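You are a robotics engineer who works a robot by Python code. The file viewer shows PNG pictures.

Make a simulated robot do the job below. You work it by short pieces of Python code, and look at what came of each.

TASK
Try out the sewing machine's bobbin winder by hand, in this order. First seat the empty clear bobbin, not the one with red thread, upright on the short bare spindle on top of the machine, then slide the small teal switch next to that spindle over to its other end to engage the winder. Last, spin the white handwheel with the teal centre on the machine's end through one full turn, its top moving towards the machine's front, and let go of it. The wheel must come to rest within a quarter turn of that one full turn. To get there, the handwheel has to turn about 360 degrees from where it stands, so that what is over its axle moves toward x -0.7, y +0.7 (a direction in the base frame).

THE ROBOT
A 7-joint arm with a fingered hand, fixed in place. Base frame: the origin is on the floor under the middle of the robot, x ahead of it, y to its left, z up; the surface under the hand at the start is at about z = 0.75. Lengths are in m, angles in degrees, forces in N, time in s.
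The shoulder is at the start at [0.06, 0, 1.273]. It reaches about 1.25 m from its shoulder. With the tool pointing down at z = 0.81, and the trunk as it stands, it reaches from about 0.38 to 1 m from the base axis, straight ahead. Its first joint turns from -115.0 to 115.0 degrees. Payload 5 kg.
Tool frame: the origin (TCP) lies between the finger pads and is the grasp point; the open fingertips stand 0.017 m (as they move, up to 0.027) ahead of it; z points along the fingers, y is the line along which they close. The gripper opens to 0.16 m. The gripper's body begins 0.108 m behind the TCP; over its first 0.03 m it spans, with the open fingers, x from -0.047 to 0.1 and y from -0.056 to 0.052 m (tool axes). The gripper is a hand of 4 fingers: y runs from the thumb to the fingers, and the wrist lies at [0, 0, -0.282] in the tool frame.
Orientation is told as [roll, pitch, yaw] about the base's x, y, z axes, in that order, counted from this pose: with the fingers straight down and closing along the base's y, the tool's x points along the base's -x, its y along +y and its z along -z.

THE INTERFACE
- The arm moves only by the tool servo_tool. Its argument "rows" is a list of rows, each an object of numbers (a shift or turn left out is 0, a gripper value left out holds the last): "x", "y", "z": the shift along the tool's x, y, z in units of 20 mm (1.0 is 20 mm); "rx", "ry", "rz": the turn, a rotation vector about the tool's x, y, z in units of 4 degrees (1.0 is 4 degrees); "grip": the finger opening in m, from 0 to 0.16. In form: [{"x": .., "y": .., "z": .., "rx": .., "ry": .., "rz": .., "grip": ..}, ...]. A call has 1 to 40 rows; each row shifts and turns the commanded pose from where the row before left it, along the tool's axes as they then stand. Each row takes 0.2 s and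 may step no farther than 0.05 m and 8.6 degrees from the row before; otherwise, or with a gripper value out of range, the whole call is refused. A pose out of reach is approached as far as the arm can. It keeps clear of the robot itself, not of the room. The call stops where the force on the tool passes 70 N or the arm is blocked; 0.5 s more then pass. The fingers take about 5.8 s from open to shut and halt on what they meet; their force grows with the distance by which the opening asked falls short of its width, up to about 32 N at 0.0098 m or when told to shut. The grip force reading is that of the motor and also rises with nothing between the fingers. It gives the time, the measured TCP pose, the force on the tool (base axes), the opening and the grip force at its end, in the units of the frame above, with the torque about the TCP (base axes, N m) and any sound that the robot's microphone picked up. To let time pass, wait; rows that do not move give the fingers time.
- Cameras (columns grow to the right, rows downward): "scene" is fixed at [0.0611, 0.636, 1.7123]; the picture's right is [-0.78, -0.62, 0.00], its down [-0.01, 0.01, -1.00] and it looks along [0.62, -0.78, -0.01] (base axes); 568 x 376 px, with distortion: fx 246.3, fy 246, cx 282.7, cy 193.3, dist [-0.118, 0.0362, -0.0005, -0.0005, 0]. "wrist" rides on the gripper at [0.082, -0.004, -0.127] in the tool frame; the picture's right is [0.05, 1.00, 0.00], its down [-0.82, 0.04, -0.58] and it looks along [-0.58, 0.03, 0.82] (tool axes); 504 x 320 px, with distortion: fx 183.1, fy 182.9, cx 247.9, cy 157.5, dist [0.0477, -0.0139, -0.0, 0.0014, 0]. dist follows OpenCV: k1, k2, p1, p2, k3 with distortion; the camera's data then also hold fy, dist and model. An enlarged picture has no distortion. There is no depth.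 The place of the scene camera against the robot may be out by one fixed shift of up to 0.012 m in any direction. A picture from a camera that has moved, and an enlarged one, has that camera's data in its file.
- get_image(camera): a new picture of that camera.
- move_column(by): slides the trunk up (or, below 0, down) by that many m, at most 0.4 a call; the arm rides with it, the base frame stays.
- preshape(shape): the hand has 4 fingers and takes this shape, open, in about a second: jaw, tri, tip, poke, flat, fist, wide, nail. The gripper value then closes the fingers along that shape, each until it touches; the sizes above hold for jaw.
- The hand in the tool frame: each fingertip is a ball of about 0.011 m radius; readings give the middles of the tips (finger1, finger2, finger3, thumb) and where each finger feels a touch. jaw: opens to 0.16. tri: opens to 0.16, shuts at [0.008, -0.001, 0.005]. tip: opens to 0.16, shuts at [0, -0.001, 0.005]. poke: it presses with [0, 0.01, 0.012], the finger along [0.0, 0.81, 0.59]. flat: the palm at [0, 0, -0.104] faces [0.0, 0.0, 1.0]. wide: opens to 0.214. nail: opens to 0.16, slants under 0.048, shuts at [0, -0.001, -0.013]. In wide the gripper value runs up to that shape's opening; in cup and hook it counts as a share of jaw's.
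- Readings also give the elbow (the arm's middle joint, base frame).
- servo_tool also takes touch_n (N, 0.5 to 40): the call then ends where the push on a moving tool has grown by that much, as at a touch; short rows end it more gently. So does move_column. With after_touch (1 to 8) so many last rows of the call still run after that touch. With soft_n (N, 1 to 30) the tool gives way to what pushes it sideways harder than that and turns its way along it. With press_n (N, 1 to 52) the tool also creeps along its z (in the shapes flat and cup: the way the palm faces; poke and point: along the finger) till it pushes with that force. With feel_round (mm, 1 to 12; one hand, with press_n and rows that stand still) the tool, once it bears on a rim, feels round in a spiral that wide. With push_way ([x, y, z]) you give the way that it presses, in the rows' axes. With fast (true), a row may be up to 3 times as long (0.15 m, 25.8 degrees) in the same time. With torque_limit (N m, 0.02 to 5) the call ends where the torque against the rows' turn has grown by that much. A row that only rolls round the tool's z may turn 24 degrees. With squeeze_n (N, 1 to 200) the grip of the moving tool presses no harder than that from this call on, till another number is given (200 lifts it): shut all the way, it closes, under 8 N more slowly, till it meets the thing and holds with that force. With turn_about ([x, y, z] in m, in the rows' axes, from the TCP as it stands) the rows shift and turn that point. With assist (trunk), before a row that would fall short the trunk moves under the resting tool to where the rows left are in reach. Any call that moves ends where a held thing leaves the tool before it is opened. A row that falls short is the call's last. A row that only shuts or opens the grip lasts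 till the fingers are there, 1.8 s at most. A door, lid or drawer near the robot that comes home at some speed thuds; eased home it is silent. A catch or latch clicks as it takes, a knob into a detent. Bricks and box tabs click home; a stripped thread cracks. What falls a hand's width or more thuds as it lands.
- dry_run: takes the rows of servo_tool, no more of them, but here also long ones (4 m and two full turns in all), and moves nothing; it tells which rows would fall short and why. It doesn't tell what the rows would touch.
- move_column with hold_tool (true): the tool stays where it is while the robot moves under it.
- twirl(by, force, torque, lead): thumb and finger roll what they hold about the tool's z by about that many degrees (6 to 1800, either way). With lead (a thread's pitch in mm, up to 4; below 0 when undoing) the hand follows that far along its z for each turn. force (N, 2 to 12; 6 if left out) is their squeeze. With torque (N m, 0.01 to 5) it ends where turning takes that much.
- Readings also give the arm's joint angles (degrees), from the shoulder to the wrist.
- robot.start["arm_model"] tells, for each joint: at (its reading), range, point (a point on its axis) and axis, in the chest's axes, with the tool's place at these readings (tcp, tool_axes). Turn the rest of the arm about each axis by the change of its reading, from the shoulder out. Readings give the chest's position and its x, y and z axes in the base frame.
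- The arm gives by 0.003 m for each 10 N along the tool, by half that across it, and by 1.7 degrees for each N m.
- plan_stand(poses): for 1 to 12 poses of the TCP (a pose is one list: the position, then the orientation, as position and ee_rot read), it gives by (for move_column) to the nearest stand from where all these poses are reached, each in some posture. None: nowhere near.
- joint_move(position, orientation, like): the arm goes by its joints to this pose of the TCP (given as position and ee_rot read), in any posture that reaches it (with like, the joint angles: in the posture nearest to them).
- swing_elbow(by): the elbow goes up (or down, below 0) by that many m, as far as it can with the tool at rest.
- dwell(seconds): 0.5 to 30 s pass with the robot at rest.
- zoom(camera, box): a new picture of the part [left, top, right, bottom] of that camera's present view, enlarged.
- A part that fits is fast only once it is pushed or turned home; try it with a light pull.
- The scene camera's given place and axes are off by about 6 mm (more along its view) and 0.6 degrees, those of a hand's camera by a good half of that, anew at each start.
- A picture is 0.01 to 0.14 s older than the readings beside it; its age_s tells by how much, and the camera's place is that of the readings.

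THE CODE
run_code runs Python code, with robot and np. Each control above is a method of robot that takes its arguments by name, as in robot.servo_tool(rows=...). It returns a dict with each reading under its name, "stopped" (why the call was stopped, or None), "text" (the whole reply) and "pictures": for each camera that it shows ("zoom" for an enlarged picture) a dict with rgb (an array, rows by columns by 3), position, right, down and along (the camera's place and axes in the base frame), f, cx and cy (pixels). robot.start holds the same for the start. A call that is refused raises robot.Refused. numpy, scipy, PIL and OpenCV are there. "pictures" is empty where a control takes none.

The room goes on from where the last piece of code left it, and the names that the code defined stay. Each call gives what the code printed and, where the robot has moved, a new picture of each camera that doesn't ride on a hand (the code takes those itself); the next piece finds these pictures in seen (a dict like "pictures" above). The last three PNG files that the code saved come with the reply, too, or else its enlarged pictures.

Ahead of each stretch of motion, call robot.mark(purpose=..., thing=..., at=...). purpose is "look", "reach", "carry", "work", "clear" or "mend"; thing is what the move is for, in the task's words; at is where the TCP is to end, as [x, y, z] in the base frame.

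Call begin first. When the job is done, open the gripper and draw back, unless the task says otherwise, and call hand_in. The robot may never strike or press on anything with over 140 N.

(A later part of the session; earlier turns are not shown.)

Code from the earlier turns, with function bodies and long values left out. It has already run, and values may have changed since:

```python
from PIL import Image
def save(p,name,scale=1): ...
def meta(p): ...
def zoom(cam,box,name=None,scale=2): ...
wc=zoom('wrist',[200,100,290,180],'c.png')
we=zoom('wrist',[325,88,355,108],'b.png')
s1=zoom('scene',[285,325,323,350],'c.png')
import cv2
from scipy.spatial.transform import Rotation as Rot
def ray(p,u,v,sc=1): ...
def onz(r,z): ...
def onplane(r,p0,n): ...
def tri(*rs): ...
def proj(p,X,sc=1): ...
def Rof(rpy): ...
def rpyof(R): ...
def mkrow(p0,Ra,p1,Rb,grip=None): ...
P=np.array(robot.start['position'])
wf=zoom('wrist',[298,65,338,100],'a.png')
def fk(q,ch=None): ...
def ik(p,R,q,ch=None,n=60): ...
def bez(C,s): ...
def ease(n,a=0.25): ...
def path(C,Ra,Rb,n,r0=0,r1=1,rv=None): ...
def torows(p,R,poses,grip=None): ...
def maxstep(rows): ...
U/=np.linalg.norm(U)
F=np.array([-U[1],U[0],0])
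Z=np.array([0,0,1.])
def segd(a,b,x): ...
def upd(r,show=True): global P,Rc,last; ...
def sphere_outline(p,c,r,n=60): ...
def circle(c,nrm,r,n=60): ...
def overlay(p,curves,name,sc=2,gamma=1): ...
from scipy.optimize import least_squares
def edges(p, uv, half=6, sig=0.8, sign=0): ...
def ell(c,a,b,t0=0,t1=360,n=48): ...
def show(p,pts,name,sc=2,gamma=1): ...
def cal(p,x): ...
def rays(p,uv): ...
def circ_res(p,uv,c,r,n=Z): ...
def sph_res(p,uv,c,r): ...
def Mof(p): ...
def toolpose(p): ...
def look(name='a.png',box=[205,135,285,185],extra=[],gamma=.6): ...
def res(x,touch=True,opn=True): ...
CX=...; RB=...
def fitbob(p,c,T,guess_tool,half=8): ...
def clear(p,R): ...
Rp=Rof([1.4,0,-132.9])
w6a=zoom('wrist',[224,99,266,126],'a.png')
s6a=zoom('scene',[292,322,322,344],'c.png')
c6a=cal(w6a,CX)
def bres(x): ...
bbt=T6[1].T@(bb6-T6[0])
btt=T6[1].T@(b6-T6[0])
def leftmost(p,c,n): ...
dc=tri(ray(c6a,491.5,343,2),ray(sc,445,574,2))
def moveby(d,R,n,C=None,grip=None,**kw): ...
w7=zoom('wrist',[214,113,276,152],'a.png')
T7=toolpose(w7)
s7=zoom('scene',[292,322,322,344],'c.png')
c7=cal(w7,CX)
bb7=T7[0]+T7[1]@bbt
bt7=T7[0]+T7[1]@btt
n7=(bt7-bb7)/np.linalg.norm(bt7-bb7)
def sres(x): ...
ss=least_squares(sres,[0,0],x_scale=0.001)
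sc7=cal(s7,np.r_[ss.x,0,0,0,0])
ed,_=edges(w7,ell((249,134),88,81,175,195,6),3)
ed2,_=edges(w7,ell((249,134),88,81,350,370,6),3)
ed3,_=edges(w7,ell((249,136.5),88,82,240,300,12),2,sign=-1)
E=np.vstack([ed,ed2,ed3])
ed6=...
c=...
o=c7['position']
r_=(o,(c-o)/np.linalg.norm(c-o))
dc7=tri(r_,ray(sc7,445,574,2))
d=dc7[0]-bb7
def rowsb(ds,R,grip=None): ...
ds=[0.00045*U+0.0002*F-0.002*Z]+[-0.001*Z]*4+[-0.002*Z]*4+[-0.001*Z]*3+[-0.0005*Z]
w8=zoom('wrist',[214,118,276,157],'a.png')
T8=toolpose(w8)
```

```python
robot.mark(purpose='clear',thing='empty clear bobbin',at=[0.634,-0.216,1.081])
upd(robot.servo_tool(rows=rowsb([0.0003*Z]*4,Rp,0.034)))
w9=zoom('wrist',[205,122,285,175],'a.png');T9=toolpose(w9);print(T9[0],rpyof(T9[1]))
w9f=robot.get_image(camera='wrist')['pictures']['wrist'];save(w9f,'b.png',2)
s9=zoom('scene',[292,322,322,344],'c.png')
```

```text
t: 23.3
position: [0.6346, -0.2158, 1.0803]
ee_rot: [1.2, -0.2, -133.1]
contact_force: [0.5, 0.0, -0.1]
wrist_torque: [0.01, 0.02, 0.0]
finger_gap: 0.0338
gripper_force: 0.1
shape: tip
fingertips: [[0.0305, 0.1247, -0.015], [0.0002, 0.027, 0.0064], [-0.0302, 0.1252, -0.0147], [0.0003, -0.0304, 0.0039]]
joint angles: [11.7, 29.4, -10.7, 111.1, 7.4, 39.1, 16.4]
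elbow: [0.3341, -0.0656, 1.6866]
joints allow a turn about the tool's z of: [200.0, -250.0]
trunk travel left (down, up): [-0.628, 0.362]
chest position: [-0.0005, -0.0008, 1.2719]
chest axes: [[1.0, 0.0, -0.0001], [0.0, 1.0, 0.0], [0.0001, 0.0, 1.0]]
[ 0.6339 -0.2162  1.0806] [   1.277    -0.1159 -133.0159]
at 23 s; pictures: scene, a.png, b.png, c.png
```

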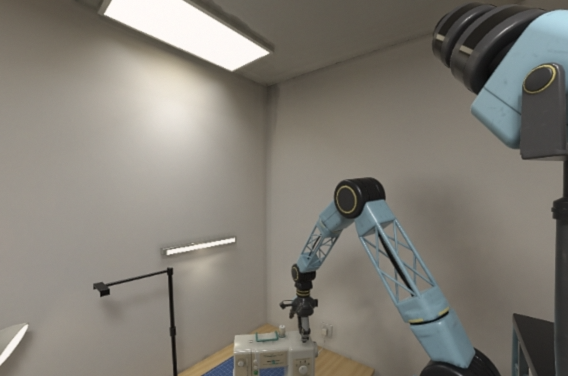

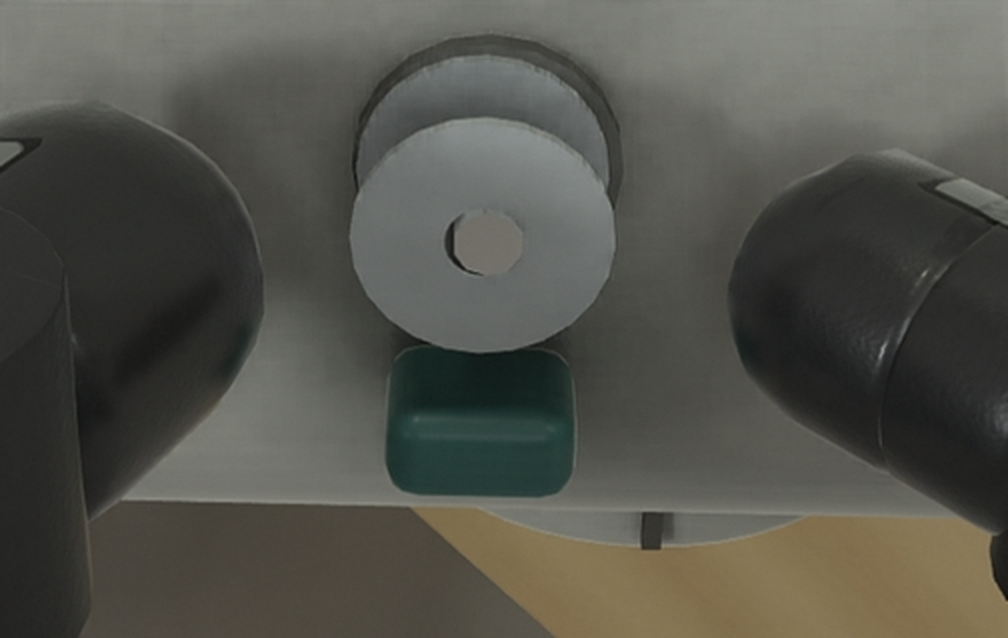

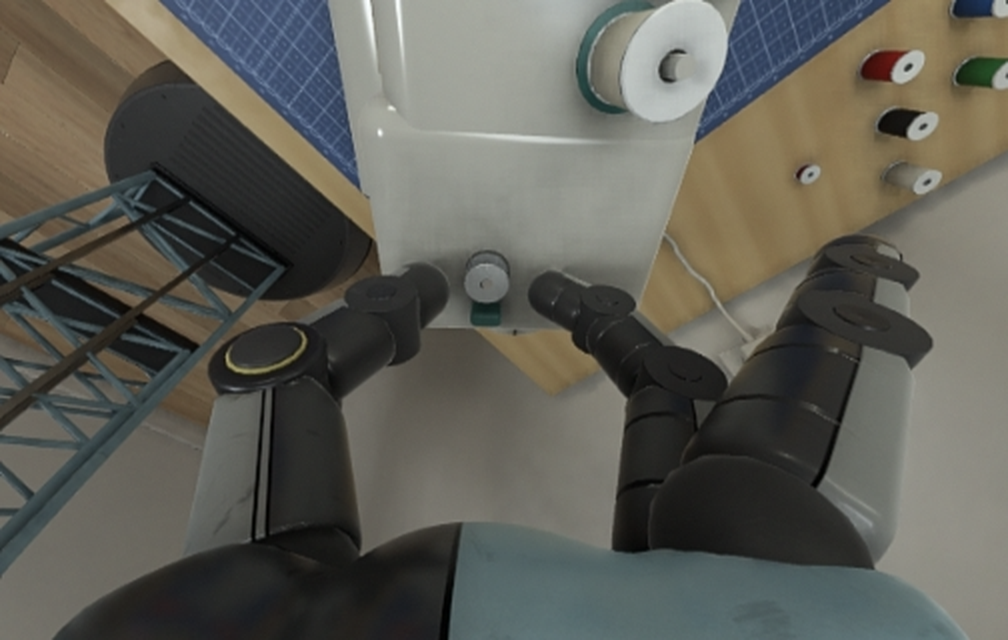

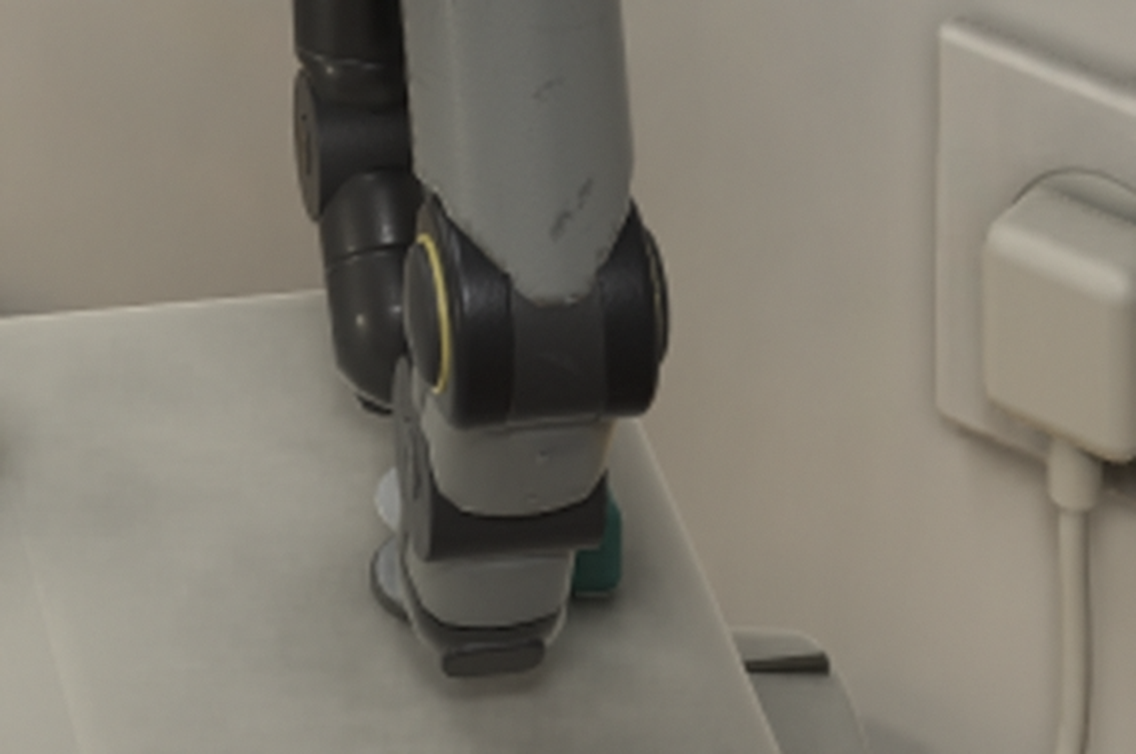

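```python
c9=cal(w9,CX)
e9,_=edges(w9,ell((241,119),66.3,56.3),2)
b9=least_squares(lambda b:circ_res(c9,e9,b,RB)*1e4,T9[0]-0.015*Z,x_scale=.001,loss='soft_l1').x
print('bobbin top',b9,T9[1].T@(b9-T9[0]))
SPT=onz(ray(c9,489,242,2),1.066);print('spindle top',SPT, tri(ray(c9,489,242,2),ray(cal(we,CX),628,478,2)))
ss=least_squares(lambda x:proj(cal(s6a,np.r_[x,0,0,0,0]),SPT,2)[0]-[443.5,492],[0,0],x_scale=.001);SX=np.r_[ss.x,0,0,0,0];sc=cal(s6a,SX)
def L(X): d=np.array(X)-SPT;return np.array([d@U,d@F,d@Z])
def W(u,f,z): return SPT+u*U+f*F+z*Z
def rbox(c,h,r,n=400):
    g=np.random.default_rng(0).normal(size=(n*10,3));g/=np.linalg.norm(g,axis=1)[:,None]
    q=np.array(c)+np.sign(g)*(np.array(h)-r)+r*g
    return SPT+q@np.stack([U,F,Z])
def ext(p,X):
    uv=proj(p,X,2);return np.r_[uv.min(0),uv.max(0)]
def sw(x):
    X=rbox(x[:3],x[3:6],0.0028)
    return np.r_[ext(c9,X)-[386,346,578,497],ext(sc,X)-[547,456,623,592]]
s=least_squares(sw,[-.022,0,-.007,.004,.008,.007],x_scale=.001);print(s.x*1000,s.fun);SW0=s.x.copy()
print('tool in L',L(T9[0]))
m=tri(ray(c9,651,549,2),ray(sc,828,662,2));print('wheel mark outer',L(m[0]),m)
print('wheel mark',L(tri(ray(c9,651,549,2),ray(cal(wf,CX),507,376,2))[0]))
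cf=cal(wf,CX)
et_,_=edges(wf,(np.array([[np.cos(t)*74.5*np.cos(-.7)-np.sin(t)*28*np.sin(-.7),np.cos(t)*74.5*np.sin(-.7)+np.sin(t)*28*np.cos(-.7)] for t in np.linspace(0,2*np.pi,48)])+[212,145]),5)
show(wf,[et_],'a.png')
for u in (-.064,-.066,-.068):
    s=least_squares(lambda x:circ_res(cf,et_,W(u,x[0],x[1]),x[2],U)*1e4,[-.02,-.08,.02],x_scale=.001,loss='soft_l1');print(u,s.x)
```

```text
bobbin top [ 0.632  -0.2166  1.0652] [-0.0015 -0.0015  0.0154]
spindle top [ 0.6326 -0.2166  1.066 ] (array([ 0.6333, -0.2158,  1.0677]), [4.447740957029139e-05, 4.447740957026117e-05])
[-21.7149  -0.1198  -6.857    4.4389   7.9395   6.412 ] [ 0.0663  0.0937 -0.0877 -0.1891 -0.1415 -0.2183  0.2544  0.0909]
tool in L [ 0.0011 -0.0007  0.0146]
wheel mark outer [-0.0654 -0.0201 -0.0447] (array([ 0.6029, -0.2782,  1.0213]), [0.00012404688131331993, 0.0001240468813134016])
wheel mark [-0.0634 -0.0201 -0.0421]
-0.064 [-0.0195 -0.0889  0.0218]
-0.066 [-0.0199 -0.0838  0.0216]
-0.068 [-0.0202 -0.0788  0.0214]
at 23 s; pictures: a.png
```

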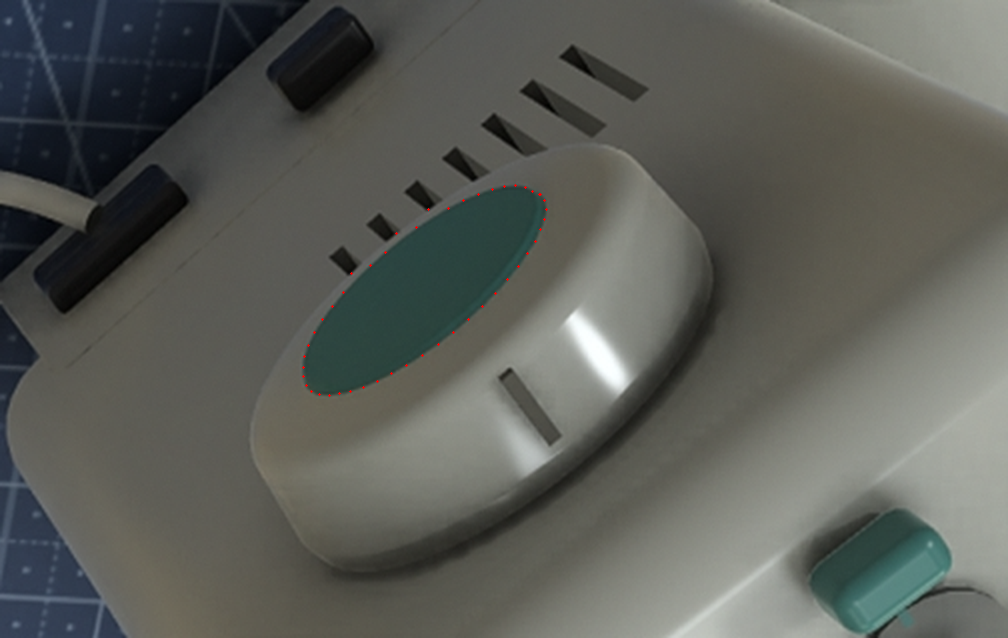

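```python
d=-0.0228*U+0.0006*F-0.007*Z
robot.mark(purpose='reach',thing='small teal switch',at=[float(v) for v in T9[0]+d])
rows=torows(np.zeros(3),Rp,path([np.zeros(3),d+0.005*Z,d],Rp,Rp,6),0.026)
upd(robot.servo_tool(rows=rows,touch_n=2,squeeze_n=9))
if last['stopped'] is None:
    upd(robot.servo_tool(rows=[dict(grip=0.0095),dict(grip=0.0095)]))
w10=zoom('wrist',[205,108,285,162],'a.png');T10=toolpose(w10);print(L(T10[0]),rpyof(T10[1]))
s10=zoom('scene',[292,322,322,344],'c.png')
```

```text
t: 25.1
position: [0.6185, -0.2308, 1.0739]
ee_rot: [1.2, -0.2, -133.1]
contact_force: [0.7, -0.1, -0.7]
wrist_torque: [0.03, -0.05, -0.02]
finger_gap: 0.0277
gripper_force: 0.0
shape: tip
fingertips: [[0.0305, 0.1247, -0.015], [0.0002, 0.0239, 0.0056], [-0.0302, 0.1252, -0.0147], [0.0001, -0.026, 0.0038]]
joint angles: [13.6, 29.1, -10.7, 112.7, 7.6, 37.7, 14.2]
elbow: [0.3257, -0.0731, 1.6852]
joints allow a turn about the tool's z of: [200.0, -250.0]
trunk travel left (down, up): [-0.628, 0.362]
chest position: [-0.0007, -0.0008, 1.2719]
chest axes: [[1.0, 0.0, 0.0], [0.0, 1.0, 0.0], [0.0, 0.0, 1.0]]
t: 27.0
position: [0.6186, -0.2316, 1.0733]
ee_rot: [1.2, -0.2, -133.2]
contact_force: [1.3, -0.8, 0.1]
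mean force: [1.27, -0.85, -0.06]
wrist_torque: [0.0, 0.0, 0.02]
finger_gap: 0.0149
gripper_force: 9.2
shape: tip
fingertips: [[0.0303, 0.1013, 0.0008], [-0.0004, 0.016, 0.006], [-0.0306, 0.1023, 0.0009], [-0.0002, -0.018, 0.0032]]
touch: [-, [-0.0006, 0.0084, 0.0064], -, [0.0, -0.0083, 0.0068]]
joint angles: [13.6, 29.2, -10.7, 112.6, 7.6, 37.7, 14.2]
elbow: [0.3275, -0.072, 1.6907]
joints allow a turn about the tool's z of: [200.0, -250.0]
trunk travel left (down, up): [-0.628, 0.362]
chest position: [-0.0004, -0.001, 1.2719]
chest axes: [[1.0, 0.0, -0.0003], [0.0, 1.0, 0.0002], [0.0003, -0.0002, 1.0]]
[-0.0213 -0.0001  0.0072] [   1.3855   -0.1801 -133.0185]
at 27 s; pictures: scene, a.png, c.png
```

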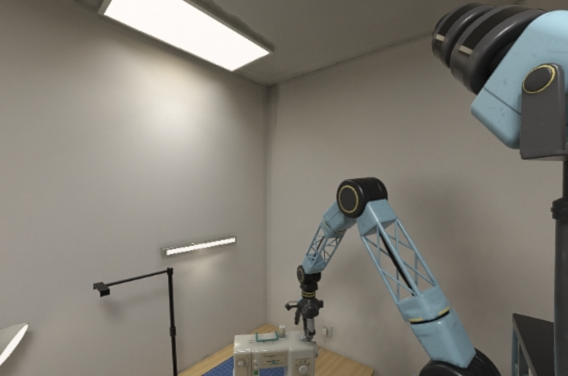

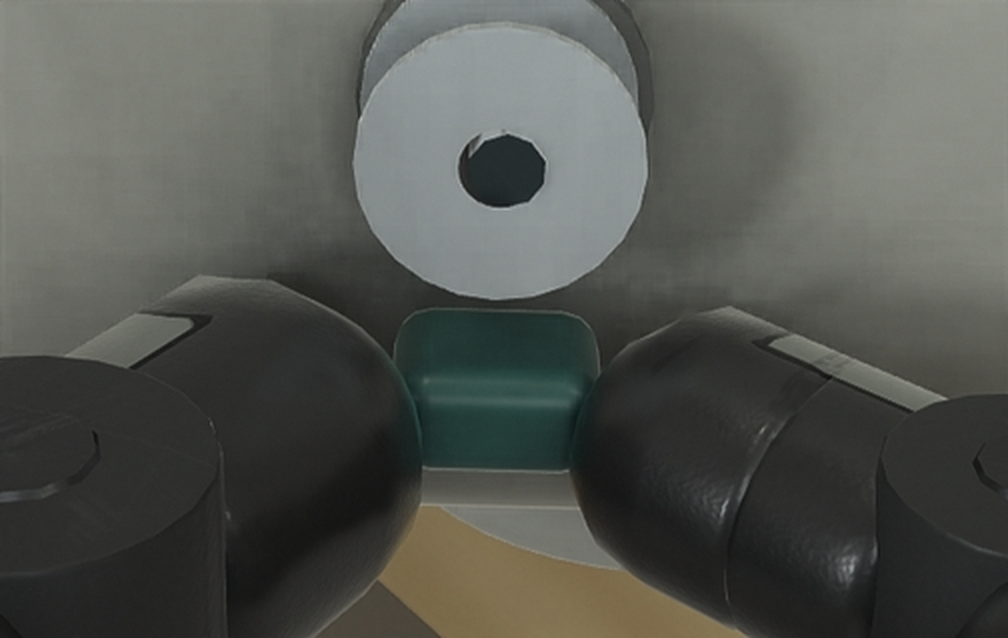

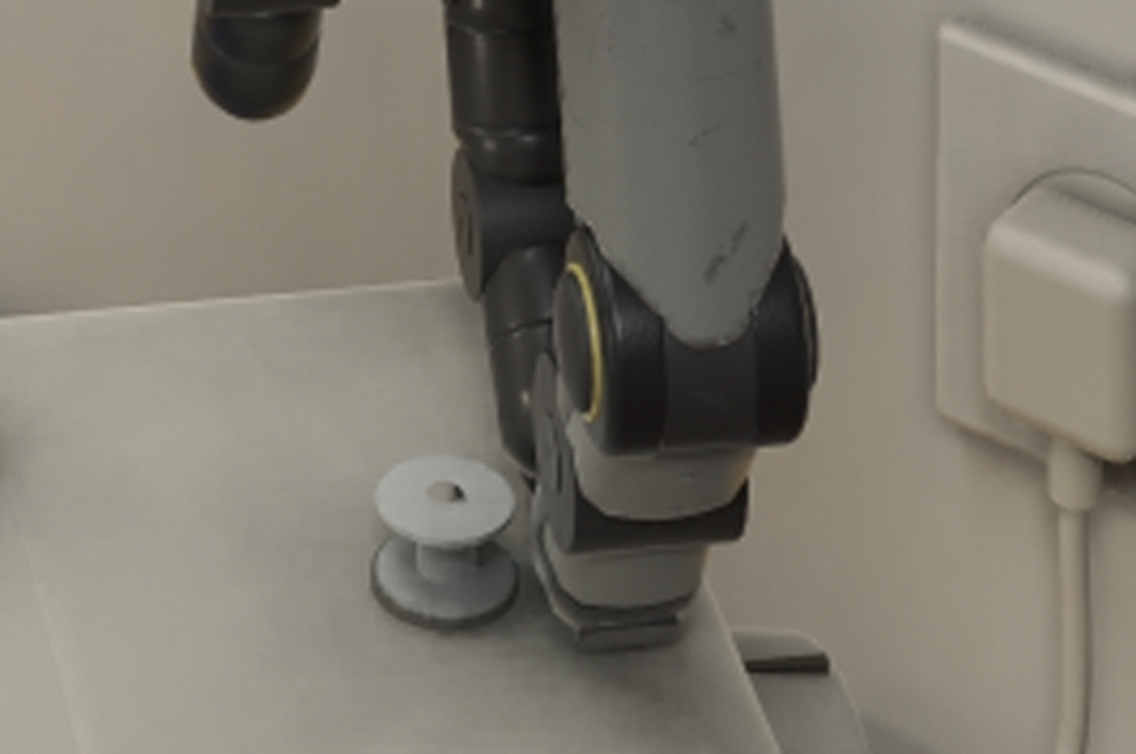

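```python
robot.mark(purpose='work',thing='small teal switch',at=[float(v) for v in T10[0]+0.007*U])
upd(robot.servo_tool(rows=rowsb([0.001*U]*8,Rp),touch_n=4))
f=np.array(last['contact_force']);print('force UFZ',f@U,f@F,f[2])
w11=zoom('wrist',[205,108,285,162],'a.png');T11=toolpose(w11);print(L(T11[0]),L(P),rpyof(T11[1]))
s11=zoom('scene',[292,322,322,344],'c.png')
```

```text
t: 29.5
position: [0.624, -0.2258, 1.0739]
ee_rot: [1.2, -0.2, -133.2]
contact_force: [-1.1, -2.6, -0.1]
wrist_torque: [0.01, 0.01, -0.01]
finger_gap: 0.0146
gripper_force: 9.3
shape: tip
fingertips: [[0.0296, 0.0967, 0.0044], [0.0001, 0.0147, 0.0063], [-0.0295, 0.097, 0.0042], [-0.0002, -0.018, 0.0032]]
touch: [-, [0.0, 0.0062, 0.0062], -, [0.0003, -0.0093, 0.0067]]
joint angles: [13.1, 29.5, -10.7, 112.1, 7.6, 38.0, 14.8]
elbow: [0.3348, -0.0713, 1.6845]
joints allow a turn about the tool's z of: [200.0, -250.0]
trunk travel left (down, up): [-0.628, 0.362]
chest position: [-0.0007, -0.001, 1.2719]
chest axes: [[1.0, 0.0001, 0.0], [-0.0001, 1.0, 0.0002], [0.0, -0.0002, 1.0]]
heard: click
stopped in row 8: the force on the tool changed by as much as was asked; the commanded pose now lies on the row's line, as far along as the tool got
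force UFZ -2.654212762179274 -0.9618495792402623 -0.1
[-0.0146 -0.0016  0.0077] [-0.0126  0.      0.0079] [   1.2824   -0.1216 -133.0028]
at 30 s; pictures: scene, a.png, c.png
```

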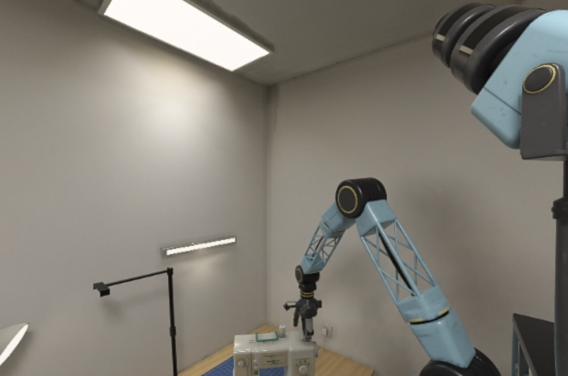

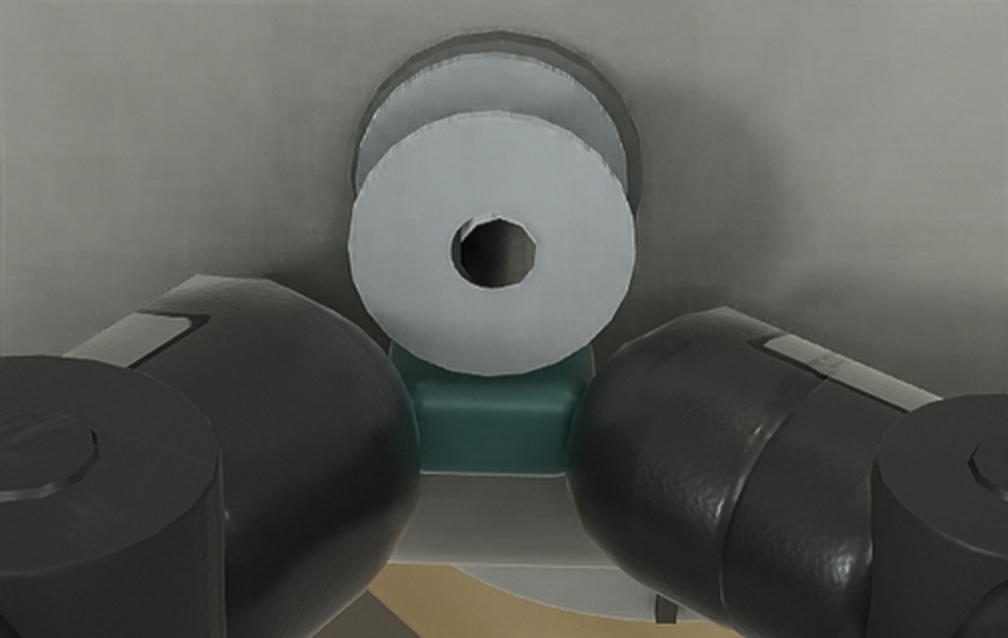

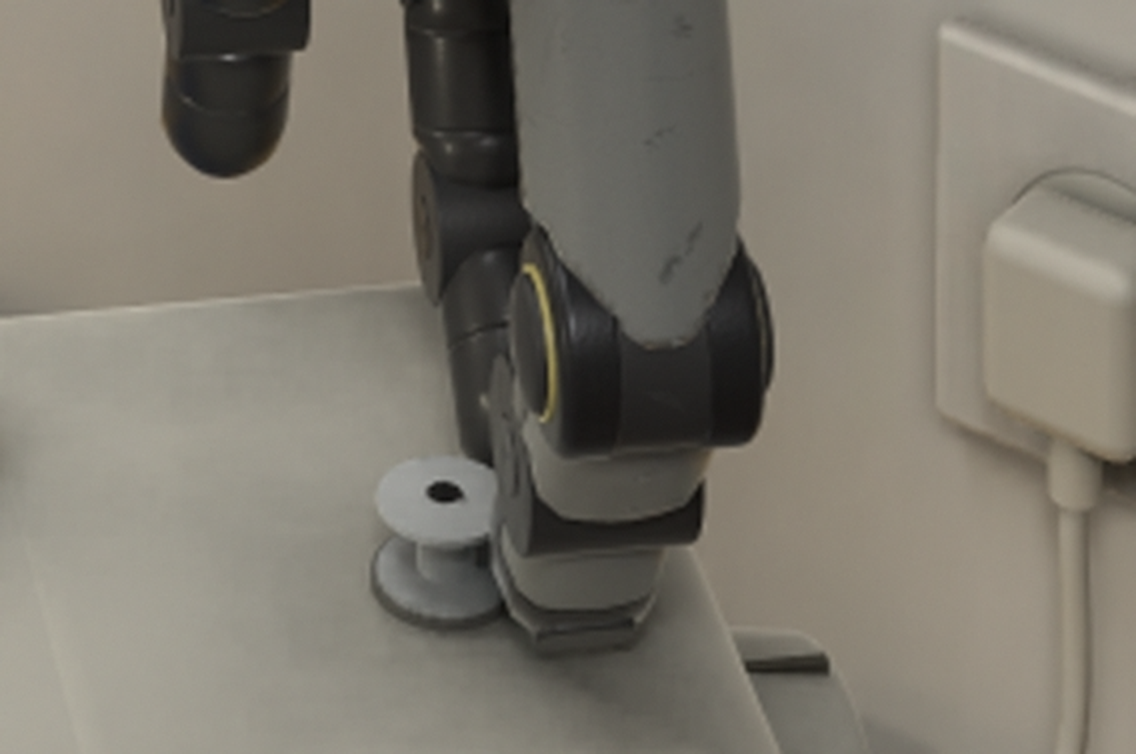

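```python
# wheel silhouette fit (rounded cylinder) from the start picture and the last wrist picture
sil=np.array([(252,425),(253,460),(275,505),(298,545),(335,568),(400,565),(470,540),(560,483),(640,400),(695,320),(712,270),(700,230),(665,190),(630,155),(595,143),(540,150),(470,182),(400,232),(340,290),(285,355)],float)
def wheelpts(x,n=180,m=7):
    u0,u1,f,z,R,r=x;th=np.linspace(0,2*np.pi,n,endpoint=False);out=[]
    for a in np.linspace(0,np.pi/2,m):
        for uu in (u0+r-r*np.sin(a),u1-r+r*np.sin(a)):
            rr=R-r+r*np.cos(a);out.append(np.stack([np.full(n,uu),f+rr*np.cos(th),z+rr*np.sin(th)],1))
    return SPT+np.vstack(out)@np.stack([U,F,Z])
def hulld(p,X,pts):
    h=cv2.convexHull(proj(p,X,2).astype(np.float32))
    return np.array([cv2.pointPolygonTest(h,(float(u),float(v)),True) for u,v in pts])
def anchor(p,X,uv):
    ss=least_squares(lambda x:proj(cal(p,np.r_[x,0,0,0,0]),X,2)[0]-uv,[0,0],x_scale=.001);return ss.x
a11=anchor(cal(w11,CX),SPT,[499,252]);c11=cal(cal(w11,CX),np.r_[a11,0,0,0,0])
a0=anchor(cal(we,CX),SPT,[628,478]);cf=cal(cal(wf,CX),np.r_[a0,0,0,0,0]);print(a11,a0)
sc1=cal(s1,SX)
def wr(x):
    X=wheelpts(x/1000)
    return np.r_[hulld(cf,X,sil),hulld(c11,X,[(455,567),(500,590),(560,607),(620,617)]),hulld(sc1,X,[(810,482),(850,482),(880,492),(915,560),(940,640),(957,740)]),(x[5]-4)]
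s=least_squares(wr,np.array([-66,-44,-20,-81,36,4.]),diff_step=1e-3,loss='soft_l1');print(s.x,s.fun.round(1));WH=s.x/1000
s12=zoom('scene',[440,290,568,376],'a.png')
sf=seen['scene']
for u,v in [(513,314),(555,322),(527,352),(540,372)]:
    r_=ray(sf,u,v);print(onplane(r_,np.array([0,-.62,0]),np.array([0,1.,0])))
print('socket',tri(ray(cal(wc,CX),185,80,2),ray(sc,1075,300,2)))
```

```text
[-0.0011  0.0007] [-0.0011 -0.0014]
[-68.5243 -42.6352 -20.1156 -78.8294  34.5645   7.3063] [ 1.   1.5 -1.7 -8.1 -6.2 -1.4 -0.5  0.4  6.8  3.8 -3.5 -3.1  3.5  4.3
  0.6 -1.7 -2.   0.2  3.5  2.8 -1.3 -2.5 -0.7  0.1  8.5  9.   0.8  2.1
 -0.7 -1.4  3.3]
[-0.1068 -0.62    1.2205]
[-0.2157 -0.62    1.2281]
[-0.148 -0.62   1.085]
[-0.1794 -0.62    1.0257]
socket (array([ 0.7484, -0.6211,  0.8633]), [0.0017492755048325508, 0.0017492755048324458])
at 30 s; pictures: a.png
```

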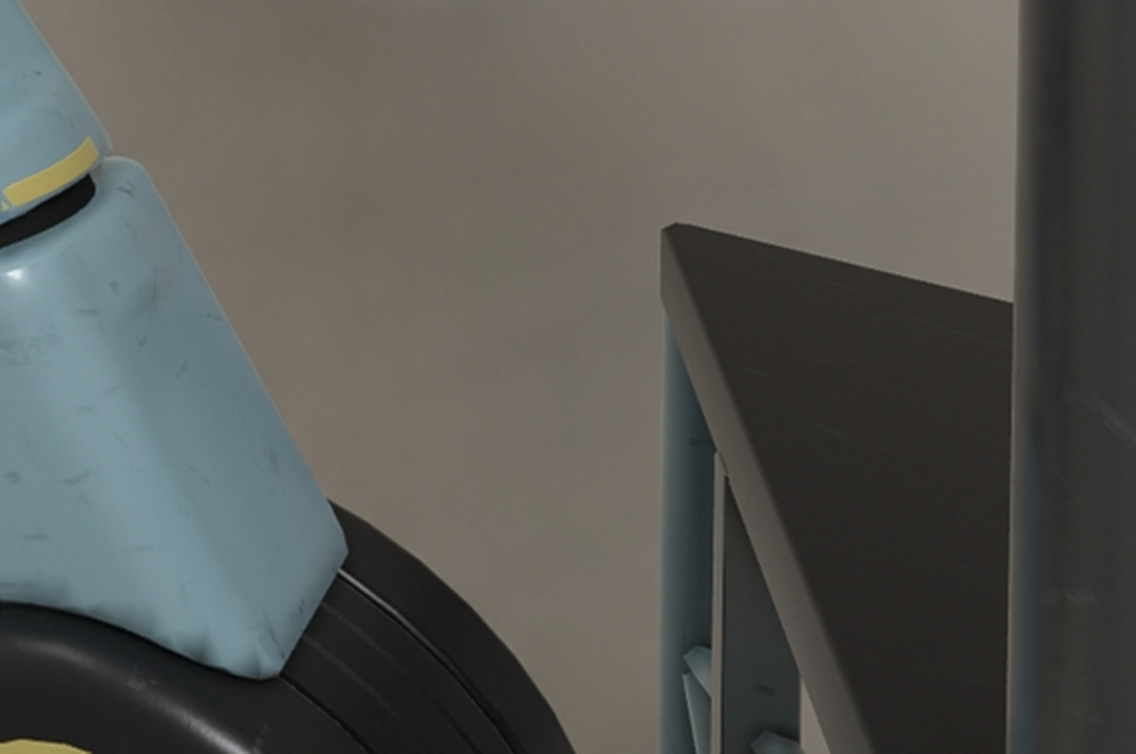

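```python
WC=W(-0.067,-0.020,-0.079)
Rw=np.stack([Z,np.cross(U,Z),U],1)
def Rz(a): return Rot.from_euler('z',a,degrees=True).as_matrix()
def Ry(a): return Rot.from_euler('y',a,degrees=True).as_matrix()
def handpts(g):
    h=g/2
    return np.array([[0,h+.011,.007,.013],[0,-h-.013,.004,.016],[0,h+.04,-.025,.018],[0,-h-.04,-.025,.02],[.03,.125,-.012,.014],[-.03,.125,-.012,.014],[.03,.1,.004,.013],[-.03,.1,.004,.013],[.03,.11,-.055,.02],[-.03,.11,-.055,.02],[0,-.08,-.05,.02],[0,.08,-.05,.02],[.09,0,-.13,.025],[0,0,-.13,.06],[0,0,-.28,.06]])
def clear2(p,R,g):
    H=handpts(g);X=p+H[:,:3]@R.T;r=H[:,3]
    Lx=(X-SPT)@np.stack([U,F,Z],1)
    def box(lo,hi): return (np.linalg.norm(np.maximum(0,np.maximum(np.array(lo)-Lx,Lx-np.array(hi))),axis=1)-r).min()
    return np.array([box([-.042,-.085,-.32],[.33,.05,-.0137]),box([-.02,-.01,-.02],[.01,.01,0]),box([.068,-.06,-.02],[.1,-.028,.055]),box([-.068,-.054,-.113],[-.04,.014,-.044]),(X[:,1]+.63-r).min()])
def sm(t,a,b):
    x=np.clip((t-a)/(b-a),0,1);return x*x*(3-2*x)
def trap(n,i0,i1,ramp=3):
    v=np.zeros(n)
    for i in range(i0,i1): v[i]=min(1,(i-i0+.7)/ramp,(i1-i-.3)/ramp)
    return np.cumsum(v)/v.sum()
Pnow=W(-0.0138,-0.0003,0.0075)
def plan(roll,n=38,gap=0.05):
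    pre=WC-gap*U
    C=[Pnow,Pnow+0.05*Z-0.005*U,Pnow+0.06*Z-0.10*U,pre-0.06*U+0.0*Z,pre]
    pos=[p for p,_ in path(C,Rp,Rp,n)]
    ss=np.linspace(0,1,400);B=bez(C,ss);Ls=np.r_[0,np.cumsum(np.linalg.norm(np.diff(B,axis=0),axis=1))]
    pos=bez(C,np.interp(trap(n,0,n,3)*Ls[-1],Ls,ss))
    rv=Rot.from_matrix(Rw@Rp.T).as_rotvec()
    kp=trap(n,2,n,5);kr=trap(n,3,n,2)
    return [(p,Rot.from_rotvec(rv*a).as_matrix()@Rp@Rz(roll*b)) for p,a,b in zip(pos,kp,kr)]
ps=plan(215)
q=np.array(last['joint angles'])
for i,(p,R) in enumerate(ps):
    q,e=ik(p,R,q);g=min(0.095,0.026+0.0055*i)
    if i%2 or i<4: print(i,L(p),clear2(p,R,g),q.round(0),fk(q)[2][3:6,1])
rows=torows(Pnow,Rp,ps,0.095);print(maxstep(rows));print(robot.dry_run(rows=rows)['text'])
for roll in (200,215,230,245,260):
    ps_=plan(roll)[3::4]+plan(roll)[-1:]
    rr=torows(Pnow,Rp,ps_+[(WC+0.003*U,ps_[-1][1])])+[dict(rz=-5)]*18
    print(roll,len(rr),robot.dry_run(rows=rr)['text'])
```

```text
0 [-0.014  -0.0003  0.009 ] [0.0021 0.0002 0.0524 0.0401 0.2821] [ 13.  29. -11. 112.   8.  38.  15.] [-0.072  -0.1273 -0.2223]
1 [-0.0147 -0.0003  0.0126] [0.0056 0.004  0.0535 0.0432 0.2816] [ 13.  29. -11. 112.   8.  38.  15.] [-0.0715 -0.1271 -0.2228]
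2 [-0.0166 -0.0003  0.018 ] [0.0109 0.0089 0.055  0.0474 0.2801] [ 14.  28. -10. 112.   8.  39.  14.] [-0.0727 -0.1289 -0.2257]
3 [-0.0198 -0.0004  0.0235] [0.0164 0.0143 0.0615 0.0512 0.2748] [ 14.  28. -10. 113.   9.  39.  15.] [-0.0747 -0.1325 -0.2317]
5 [-0.0293 -0.0006  0.032 ] [0.0257 0.0235 0.0899 0.0561 0.2558] [ 16.  26. -11. 114.  15.  39.  19.] [-0.0816 -0.1446 -0.2522]
7 [-0.0413 -0.0011  0.0363] [0.031  0.0298 0.0949 0.0577 0.24  ] [ 21.  25. -10. 115.  24.  38.  22.] [-0.0969 -0.166  -0.2814]
9 [-0.0541 -0.0019  0.0369] [0.0391 0.0335 0.0947 0.0546 0.2311] [ 25.  25.  -9. 116.  32.  39.  24.] [-0.1146 -0.1894 -0.3117]
11 [-0.0667 -0.0028  0.0344] [0.0446 0.0356 0.093  0.0539 0.2191] [ 30.  26.  -9. 117.  41.  41.  26.] [-0.1338 -0.2136 -0.3414]
13 [-0.0785 -0.0039  0.0297] [0.0491 0.0372 0.0917 0.0565 0.2008] [ 34.  27.  -8. 118.  48.  44.  29.] [-0.1545 -0.2384 -0.3699]
15 [-0.0896 -0.0051  0.0233] [0.0502 0.0395 0.0938 0.0591 0.1739] [ 37.  29.  -8. 118.  55.  48.  34.] [-0.1768 -0.2637 -0.3969]
17 [-0.0997 -0.0064  0.0155] [0.049  0.0431 0.1028 0.0616 0.1487] [ 40.  32.  -9. 118.  60.  53.  39.] [-0.2008 -0.2896 -0.4222]
19 [-0.109  -0.0079  0.0067] [0.0475 0.0491 0.1169 0.0632 0.1254] [ 43.  35.  -9. 117.  64.  58.  46.] [-0.2262 -0.3156 -0.4456]
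21 [-0.1172 -0.0093 -0.003 ] [0.0471 0.0593 0.1322 0.0637 0.1042] [ 46.  39.  -9. 116.  67.  64.  54.] [-0.2527 -0.3415 -0.4669]
23 [-0.1245 -0.0109 -0.0135] [0.0492 0.0726 0.1478 0.0568 0.0854] [ 48.  42.  -9. 114.  69.  69.  63.] [-0.2794 -0.3668 -0.4858]
25 [-0.1306 -0.0125 -0.0246] [0.055  0.0876 0.1622 0.0499 0.069 ] [ 50.  47.  -9. 113.  71.  74.  72.] [-0.3057 -0.3908 -0.5022]
27 [-0.1352 -0.0142 -0.0365] [0.0644 0.1023 0.1747 0.0477 0.0555] [ 52.  51.  -8. 111.  72.  79.  83.] [-0.3307 -0.4127 -0.5158]
29 [-0.1381 -0.0159 -0.0489] [0.073  0.1129 0.1845 0.0508 0.0452] [ 54.  55.  -8. 108.  73.  84.  93.] [-0.3535 -0.4321 -0.5261]
31 [-0.1379 -0.0176 -0.0615] [0.0756 0.1091 0.1919 0.0547 0.039 ] [ 55.  60.  -7. 106.  74.  89. 104.] [-0.3731 -0.4478 -0.5323]
33 [-0.1327 -0.0192 -0.073 ] [0.0694 0.1018 0.1939 0.0481 0.0388] [ 56.  64.  -6. 103.  75.  93. 116.] [-0.3876 -0.4579 -0.5324]
35 [-0.1221 -0.0199 -0.0786] [0.0595 0.0891 0.1817 0.0368 0.0452] [ 55.  66.  -5. 102.  77.  96. 128.] [-0.3921 -0.4589 -0.5261]
37 [-0.117 -0.02  -0.079] [0.055  0.0822 0.1753 0.0312 0.0488] [ 55.  67.  -5. 102.  77.  97. 135.] [-0.3921 -0.4576 -0.5225]
(np.float64(0.006419157866645987), np.float64(7.076743452917684))
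every row is in reach
fingertips at the last pose, as now bent (base frame): [[0.499, -0.246, 1.019], [0.562, -0.302, 0.996], [0.524, -0.27, 1.068], [0.58, -0.323, 0.977]]
200 29 would fall short: row 29 (row 29: the arm would meet the robot's body; short by 0.001 m and 14.0 degrees; another posture of the arm reaches the last pose; with assist the robot looks for a place from which the rows are in reach)
fingertips at the last pose, as now bent (base frame): [[0.532, -0.205, 0.993], [0.597, -0.263, 0.993], [0.547, -0.219, 1.049], [0.618, -0.286, 0.982]]
215 29 every row is in reach
fingertips at the last pose, as now bent (base frame): [[0.535, -0.208, 1.019], [0.598, -0.264, 0.997], [0.561, -0.231, 1.068], [0.616, -0.284, 0.978]]
230 29 every row is in reach
fingertips at the last pose, as now bent (base frame): [[0.544, -0.215, 1.043], [0.6, -0.266, 0.999], [0.577, -0.247, 1.082], [0.614, -0.282, 0.974]]
245 29 every row is in reach
fingertips at the last pose, as now bent (base frame): [[0.556, -0.227, 1.063], [0.603, -0.268, 1.002], [0.596, -0.264, 1.089], [0.611, -0.279, 0.972]]
260 29 would fall short: row 10, 11 (row 10: joint 7 at its end (1 is at the shoulder); short by 0.003 m and 6.0 degrees; another posture of the arm reaches the last pose; with assist the robot looks for a place from which the rows are in reach)
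fingertips at the last pose, as now bent (base frame): [[0.572, -0.242, 1.078], [0.606, -0.27, 1.003], [0.616, -0.282, 1.089], [0.608, -0.276, 0.97]]
at 30 s; pictures: scene
```

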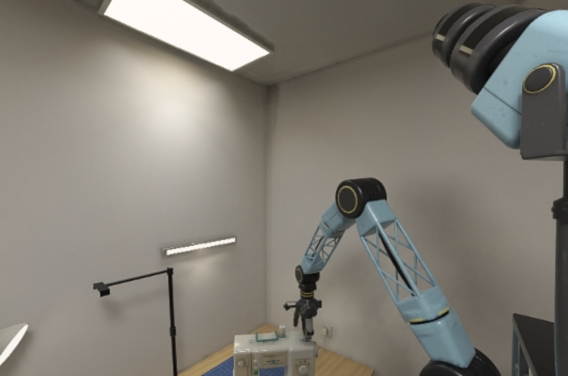

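```python
pg=WC+0.003*U
qg,e=ik(pg,Rw@Rz(215),q);print(qg)
def nullstep(q,sgn,prev):
    pp,RR,pts,axs=fk(q);J=np.vstack([np.cross(axs,pp-pts).T,axs.T*0.3]);n=np.linalg.svd(J)[2][-1]
    if prev is None: n=n*np.sign(n[2])*sgn
    elif n@prev<0:n=-n
    q2,_=ik(pg,Rw@Rz(215),q+n*4);return q2,n
for sgn,N in ((-1,12),(1,40)):
    qq=qg.copy();pv=None
    for i in range(N):
        qq,pv=nullstep(qq,sgn,pv)
        if i%3==2:
            pts=fk(qq)[2];print(qq.round(0),'elbow',pts[3].round(2),'j5',pts[4].round(2))
```

```text
[ 51.7959  66.3628  -2.439  103.5727  80.5982  93.9057 134.5766]
[ 46.  67. -10. 104.  85. 100. 134.] elbow [ 0.39 -0.35  1.43] j5 [ 0.41 -0.41  1.29]
[ 40.  68. -17. 104.  89. 106. 133.] elbow [ 0.42 -0.32  1.42] j5 [ 0.44 -0.39  1.28]
[ 34.  70. -24. 104.  94. 112. 134.] elbow [ 0.45 -0.29  1.4 ] j5 [ 0.46 -0.37  1.27]
[ 29.  73. -31. 104.  98. 118. 134.] elbow [ 0.48 -0.25  1.38] j5 [ 0.48 -0.34  1.26]
[ 58.  66.   5. 104.  76.  88. 136.] elbow [ 0.31 -0.4   1.43] j5 [ 0.36 -0.45  1.29]
[ 64.  67.  12. 104.  72.  82. 137.] elbow [ 0.28 -0.42  1.43] j5 [ 0.33 -0.47  1.29]
[ 70.  69.  19. 104.  67.  77. 140.] elbow [ 0.24 -0.45  1.41] j5 [ 0.31 -0.48  1.28]
[ 75.  71.  26. 104.  62.  71. 142.] elbow [ 0.2  -0.46  1.4 ] j5 [ 0.28 -0.5   1.27]
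[ 80.  74.  32. 104.  57.  66. 146.] elbow [ 0.16 -0.48  1.38] j5 [ 0.25 -0.51  1.25]
[ 85.  77.  38. 104.  51.  61. 150.] elbow [ 0.13 -0.49  1.35] j5 [ 0.23 -0.52  1.24]
[ 89.  80.  44. 104.  44.  57. 154.] elbow [ 0.1  -0.5   1.32] j5 [ 0.2  -0.52  1.22]
[ 93.  84.  49. 104.  37.  53. 159.] elbow [ 0.07 -0.5   1.29] j5 [ 0.18 -0.52  1.19]
[ 96.  88.  53. 104.  29.  50. 165.] elbow [ 0.04 -0.5   1.26] j5 [ 0.16 -0.52  1.17]
[ 99.  92.  57. 104.  22.  48. 171.] elbow [ 0.02 -0.5   1.23] j5 [ 0.15 -0.52  1.15]
[101.  96.  61. 104.  14.  46. 178.] elbow [ 0.   -0.49  1.2 ] j5 [ 0.13 -0.52  1.12]
[103. 100.  65. 104.   6.  46. 184.] elbow [-0.01 -0.49  1.17] j5 [ 0.12 -0.51  1.1 ]
[105. 104.  68. 104.  -3.  46. 191.] elbow [-0.03 -0.47  1.13] j5 [ 0.11 -0.51  1.08]
at 30 s; pictures: none, as the robot has not moved
```

```python
def plan(roll,n=37,gap=0.035):
    pre=WC-gap*U
    C=[Pnow,Pnow+0.05*Z-0.005*U,Pnow+0.05*Z-0.095*U,pre-0.035*U+0.01*Z,pre]
    ss=np.linspace(0,1,400);B=bez(C,ss);Ls=np.r_[0,np.cumsum(np.linalg.norm(np.diff(B,axis=0),axis=1))]
    pos=bez(C,np.interp(trap(n,0,n,3)*Ls[-1],Ls,ss))
    rv=Rot.from_matrix(Rw@Rp.T).as_rotvec()
    kp=trap(n,2,n,5);kr=trap(n,3,n,2)
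    return [(p,Rot.from_rotvec(rv*a).as_matrix()@Rp@Rz(roll*b)) for p,a,b in zip(pos,kp,kr)]
ps=plan(232)
cl=np.array([clear2(p,R,min(0.09,0.028+0.005*i)) for i,(p,R) in enumerate(ps)]);print(cl[:4],cl[4:].min(0))
rows=[dict(grip=0.025)]+torows(Pnow,Rp,ps,0.09);print(maxstep(rows))
assert cl[4:].min()>0.012 and maxstep(rows)[1]<8.6
robot.mark(purpose='clear',thing='small teal switch',at=[float(v) for v in Pnow])
upd(robot.servo_tool(rows=rows[:1]),False)
w12=zoom('wrist',[205,108,285,162],'a.png');print(last['finger_gap'],last.get('heard'))
```

```text
[[0.0019 0.0011 0.0524 0.0402 0.2821]
 [0.0051 0.0045 0.0534 0.0429 0.2817]
 [0.01   0.0089 0.0546 0.0468 0.2804]
 [0.0152 0.0137 0.0611 0.0502 0.2752]] [0.0199 0.0182 0.0746 0.0155 0.0539]
(np.float64(0.005852187664869548), np.float64(7.779971025292861))
0.0249 None
at 31 s; pictures: scene, a.png
```

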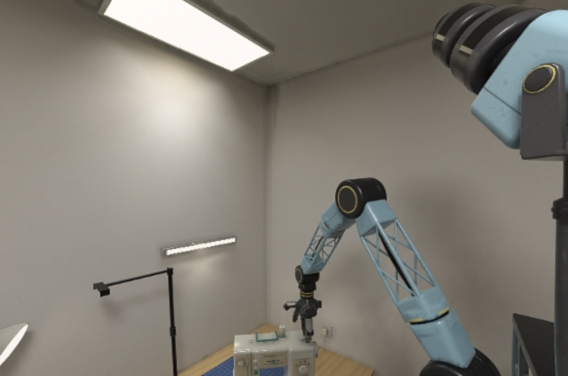

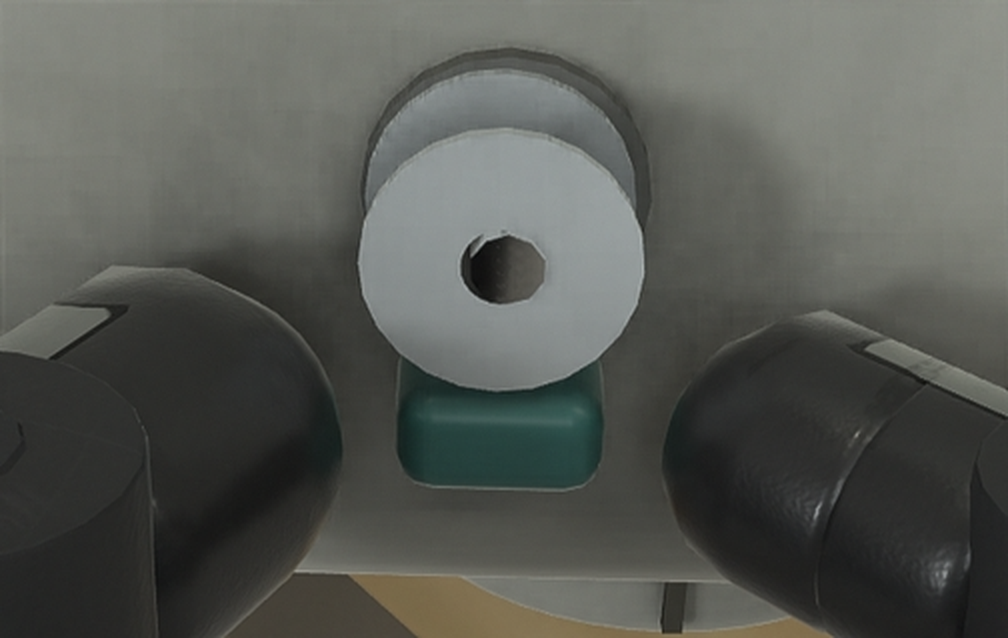

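```python
robot.mark(purpose='reach',thing='white handwheel',at=[float(v) for v in WC+0.003*U])
upd(robot.servo_tool(rows=rows[1:]))
Rcmd=ps[-1][1]
w13f=robot.get_image(camera='wrist')['pictures']['wrist'];T13=toolpose(w13f)
print(L(T13[0]),L(P),Rot.from_matrix(Rcmd.T@T13[1]).as_rotvec(degrees=True))
overlay(cal(w13f,CX),[circle(WC,U,0.0215),circle(WC+0.005*U,U,0.034)],'a.png')
w13=zoom('wrist',[185,85,310,165],'b.png')
s13=zoom('scene',[292,322,352,362],'c.png')
```

```text
t: 38.9
position: [0.5776, -0.3047, 0.9873]
ee_rot: [89.7, -37.9, -42.8]
contact_force: [0.7, 0.6, 0.3]
wrist_torque: [0.01, 0.03, 0.02]
finger_gap: 0.0884
gripper_force: 0.0
shape: tip
fingertips: [[0.0304, 0.1244, -0.0151], [0.0001, 0.0548, 0.0057], [-0.0304, 0.1236, -0.0144], [0.0, -0.0566, 0.0037]]
joint angles: [53.5, 66.5, -4.8, 102.6, 78.5, 96.3, 151.9]
elbow: [0.3393, -0.3839, 1.4315]
joints allow a turn about the tool's z of: [20.0, -360.0]
trunk travel left (down, up): [-0.628, 0.362]
chest position: [-0.0006, -0.001, 1.2721]
chest axes: [[1.0, 0.0, -0.0001], [0.0, 1.0, 0.0002], [0.0001, -0.0002, 1.0]]
[-0.1014 -0.0206 -0.0769] [-0.102  -0.0196 -0.0787] [ 0.209  -0.0002  0.006 ]
at 39 s; pictures: scene, a.png, b.png, c.png
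```

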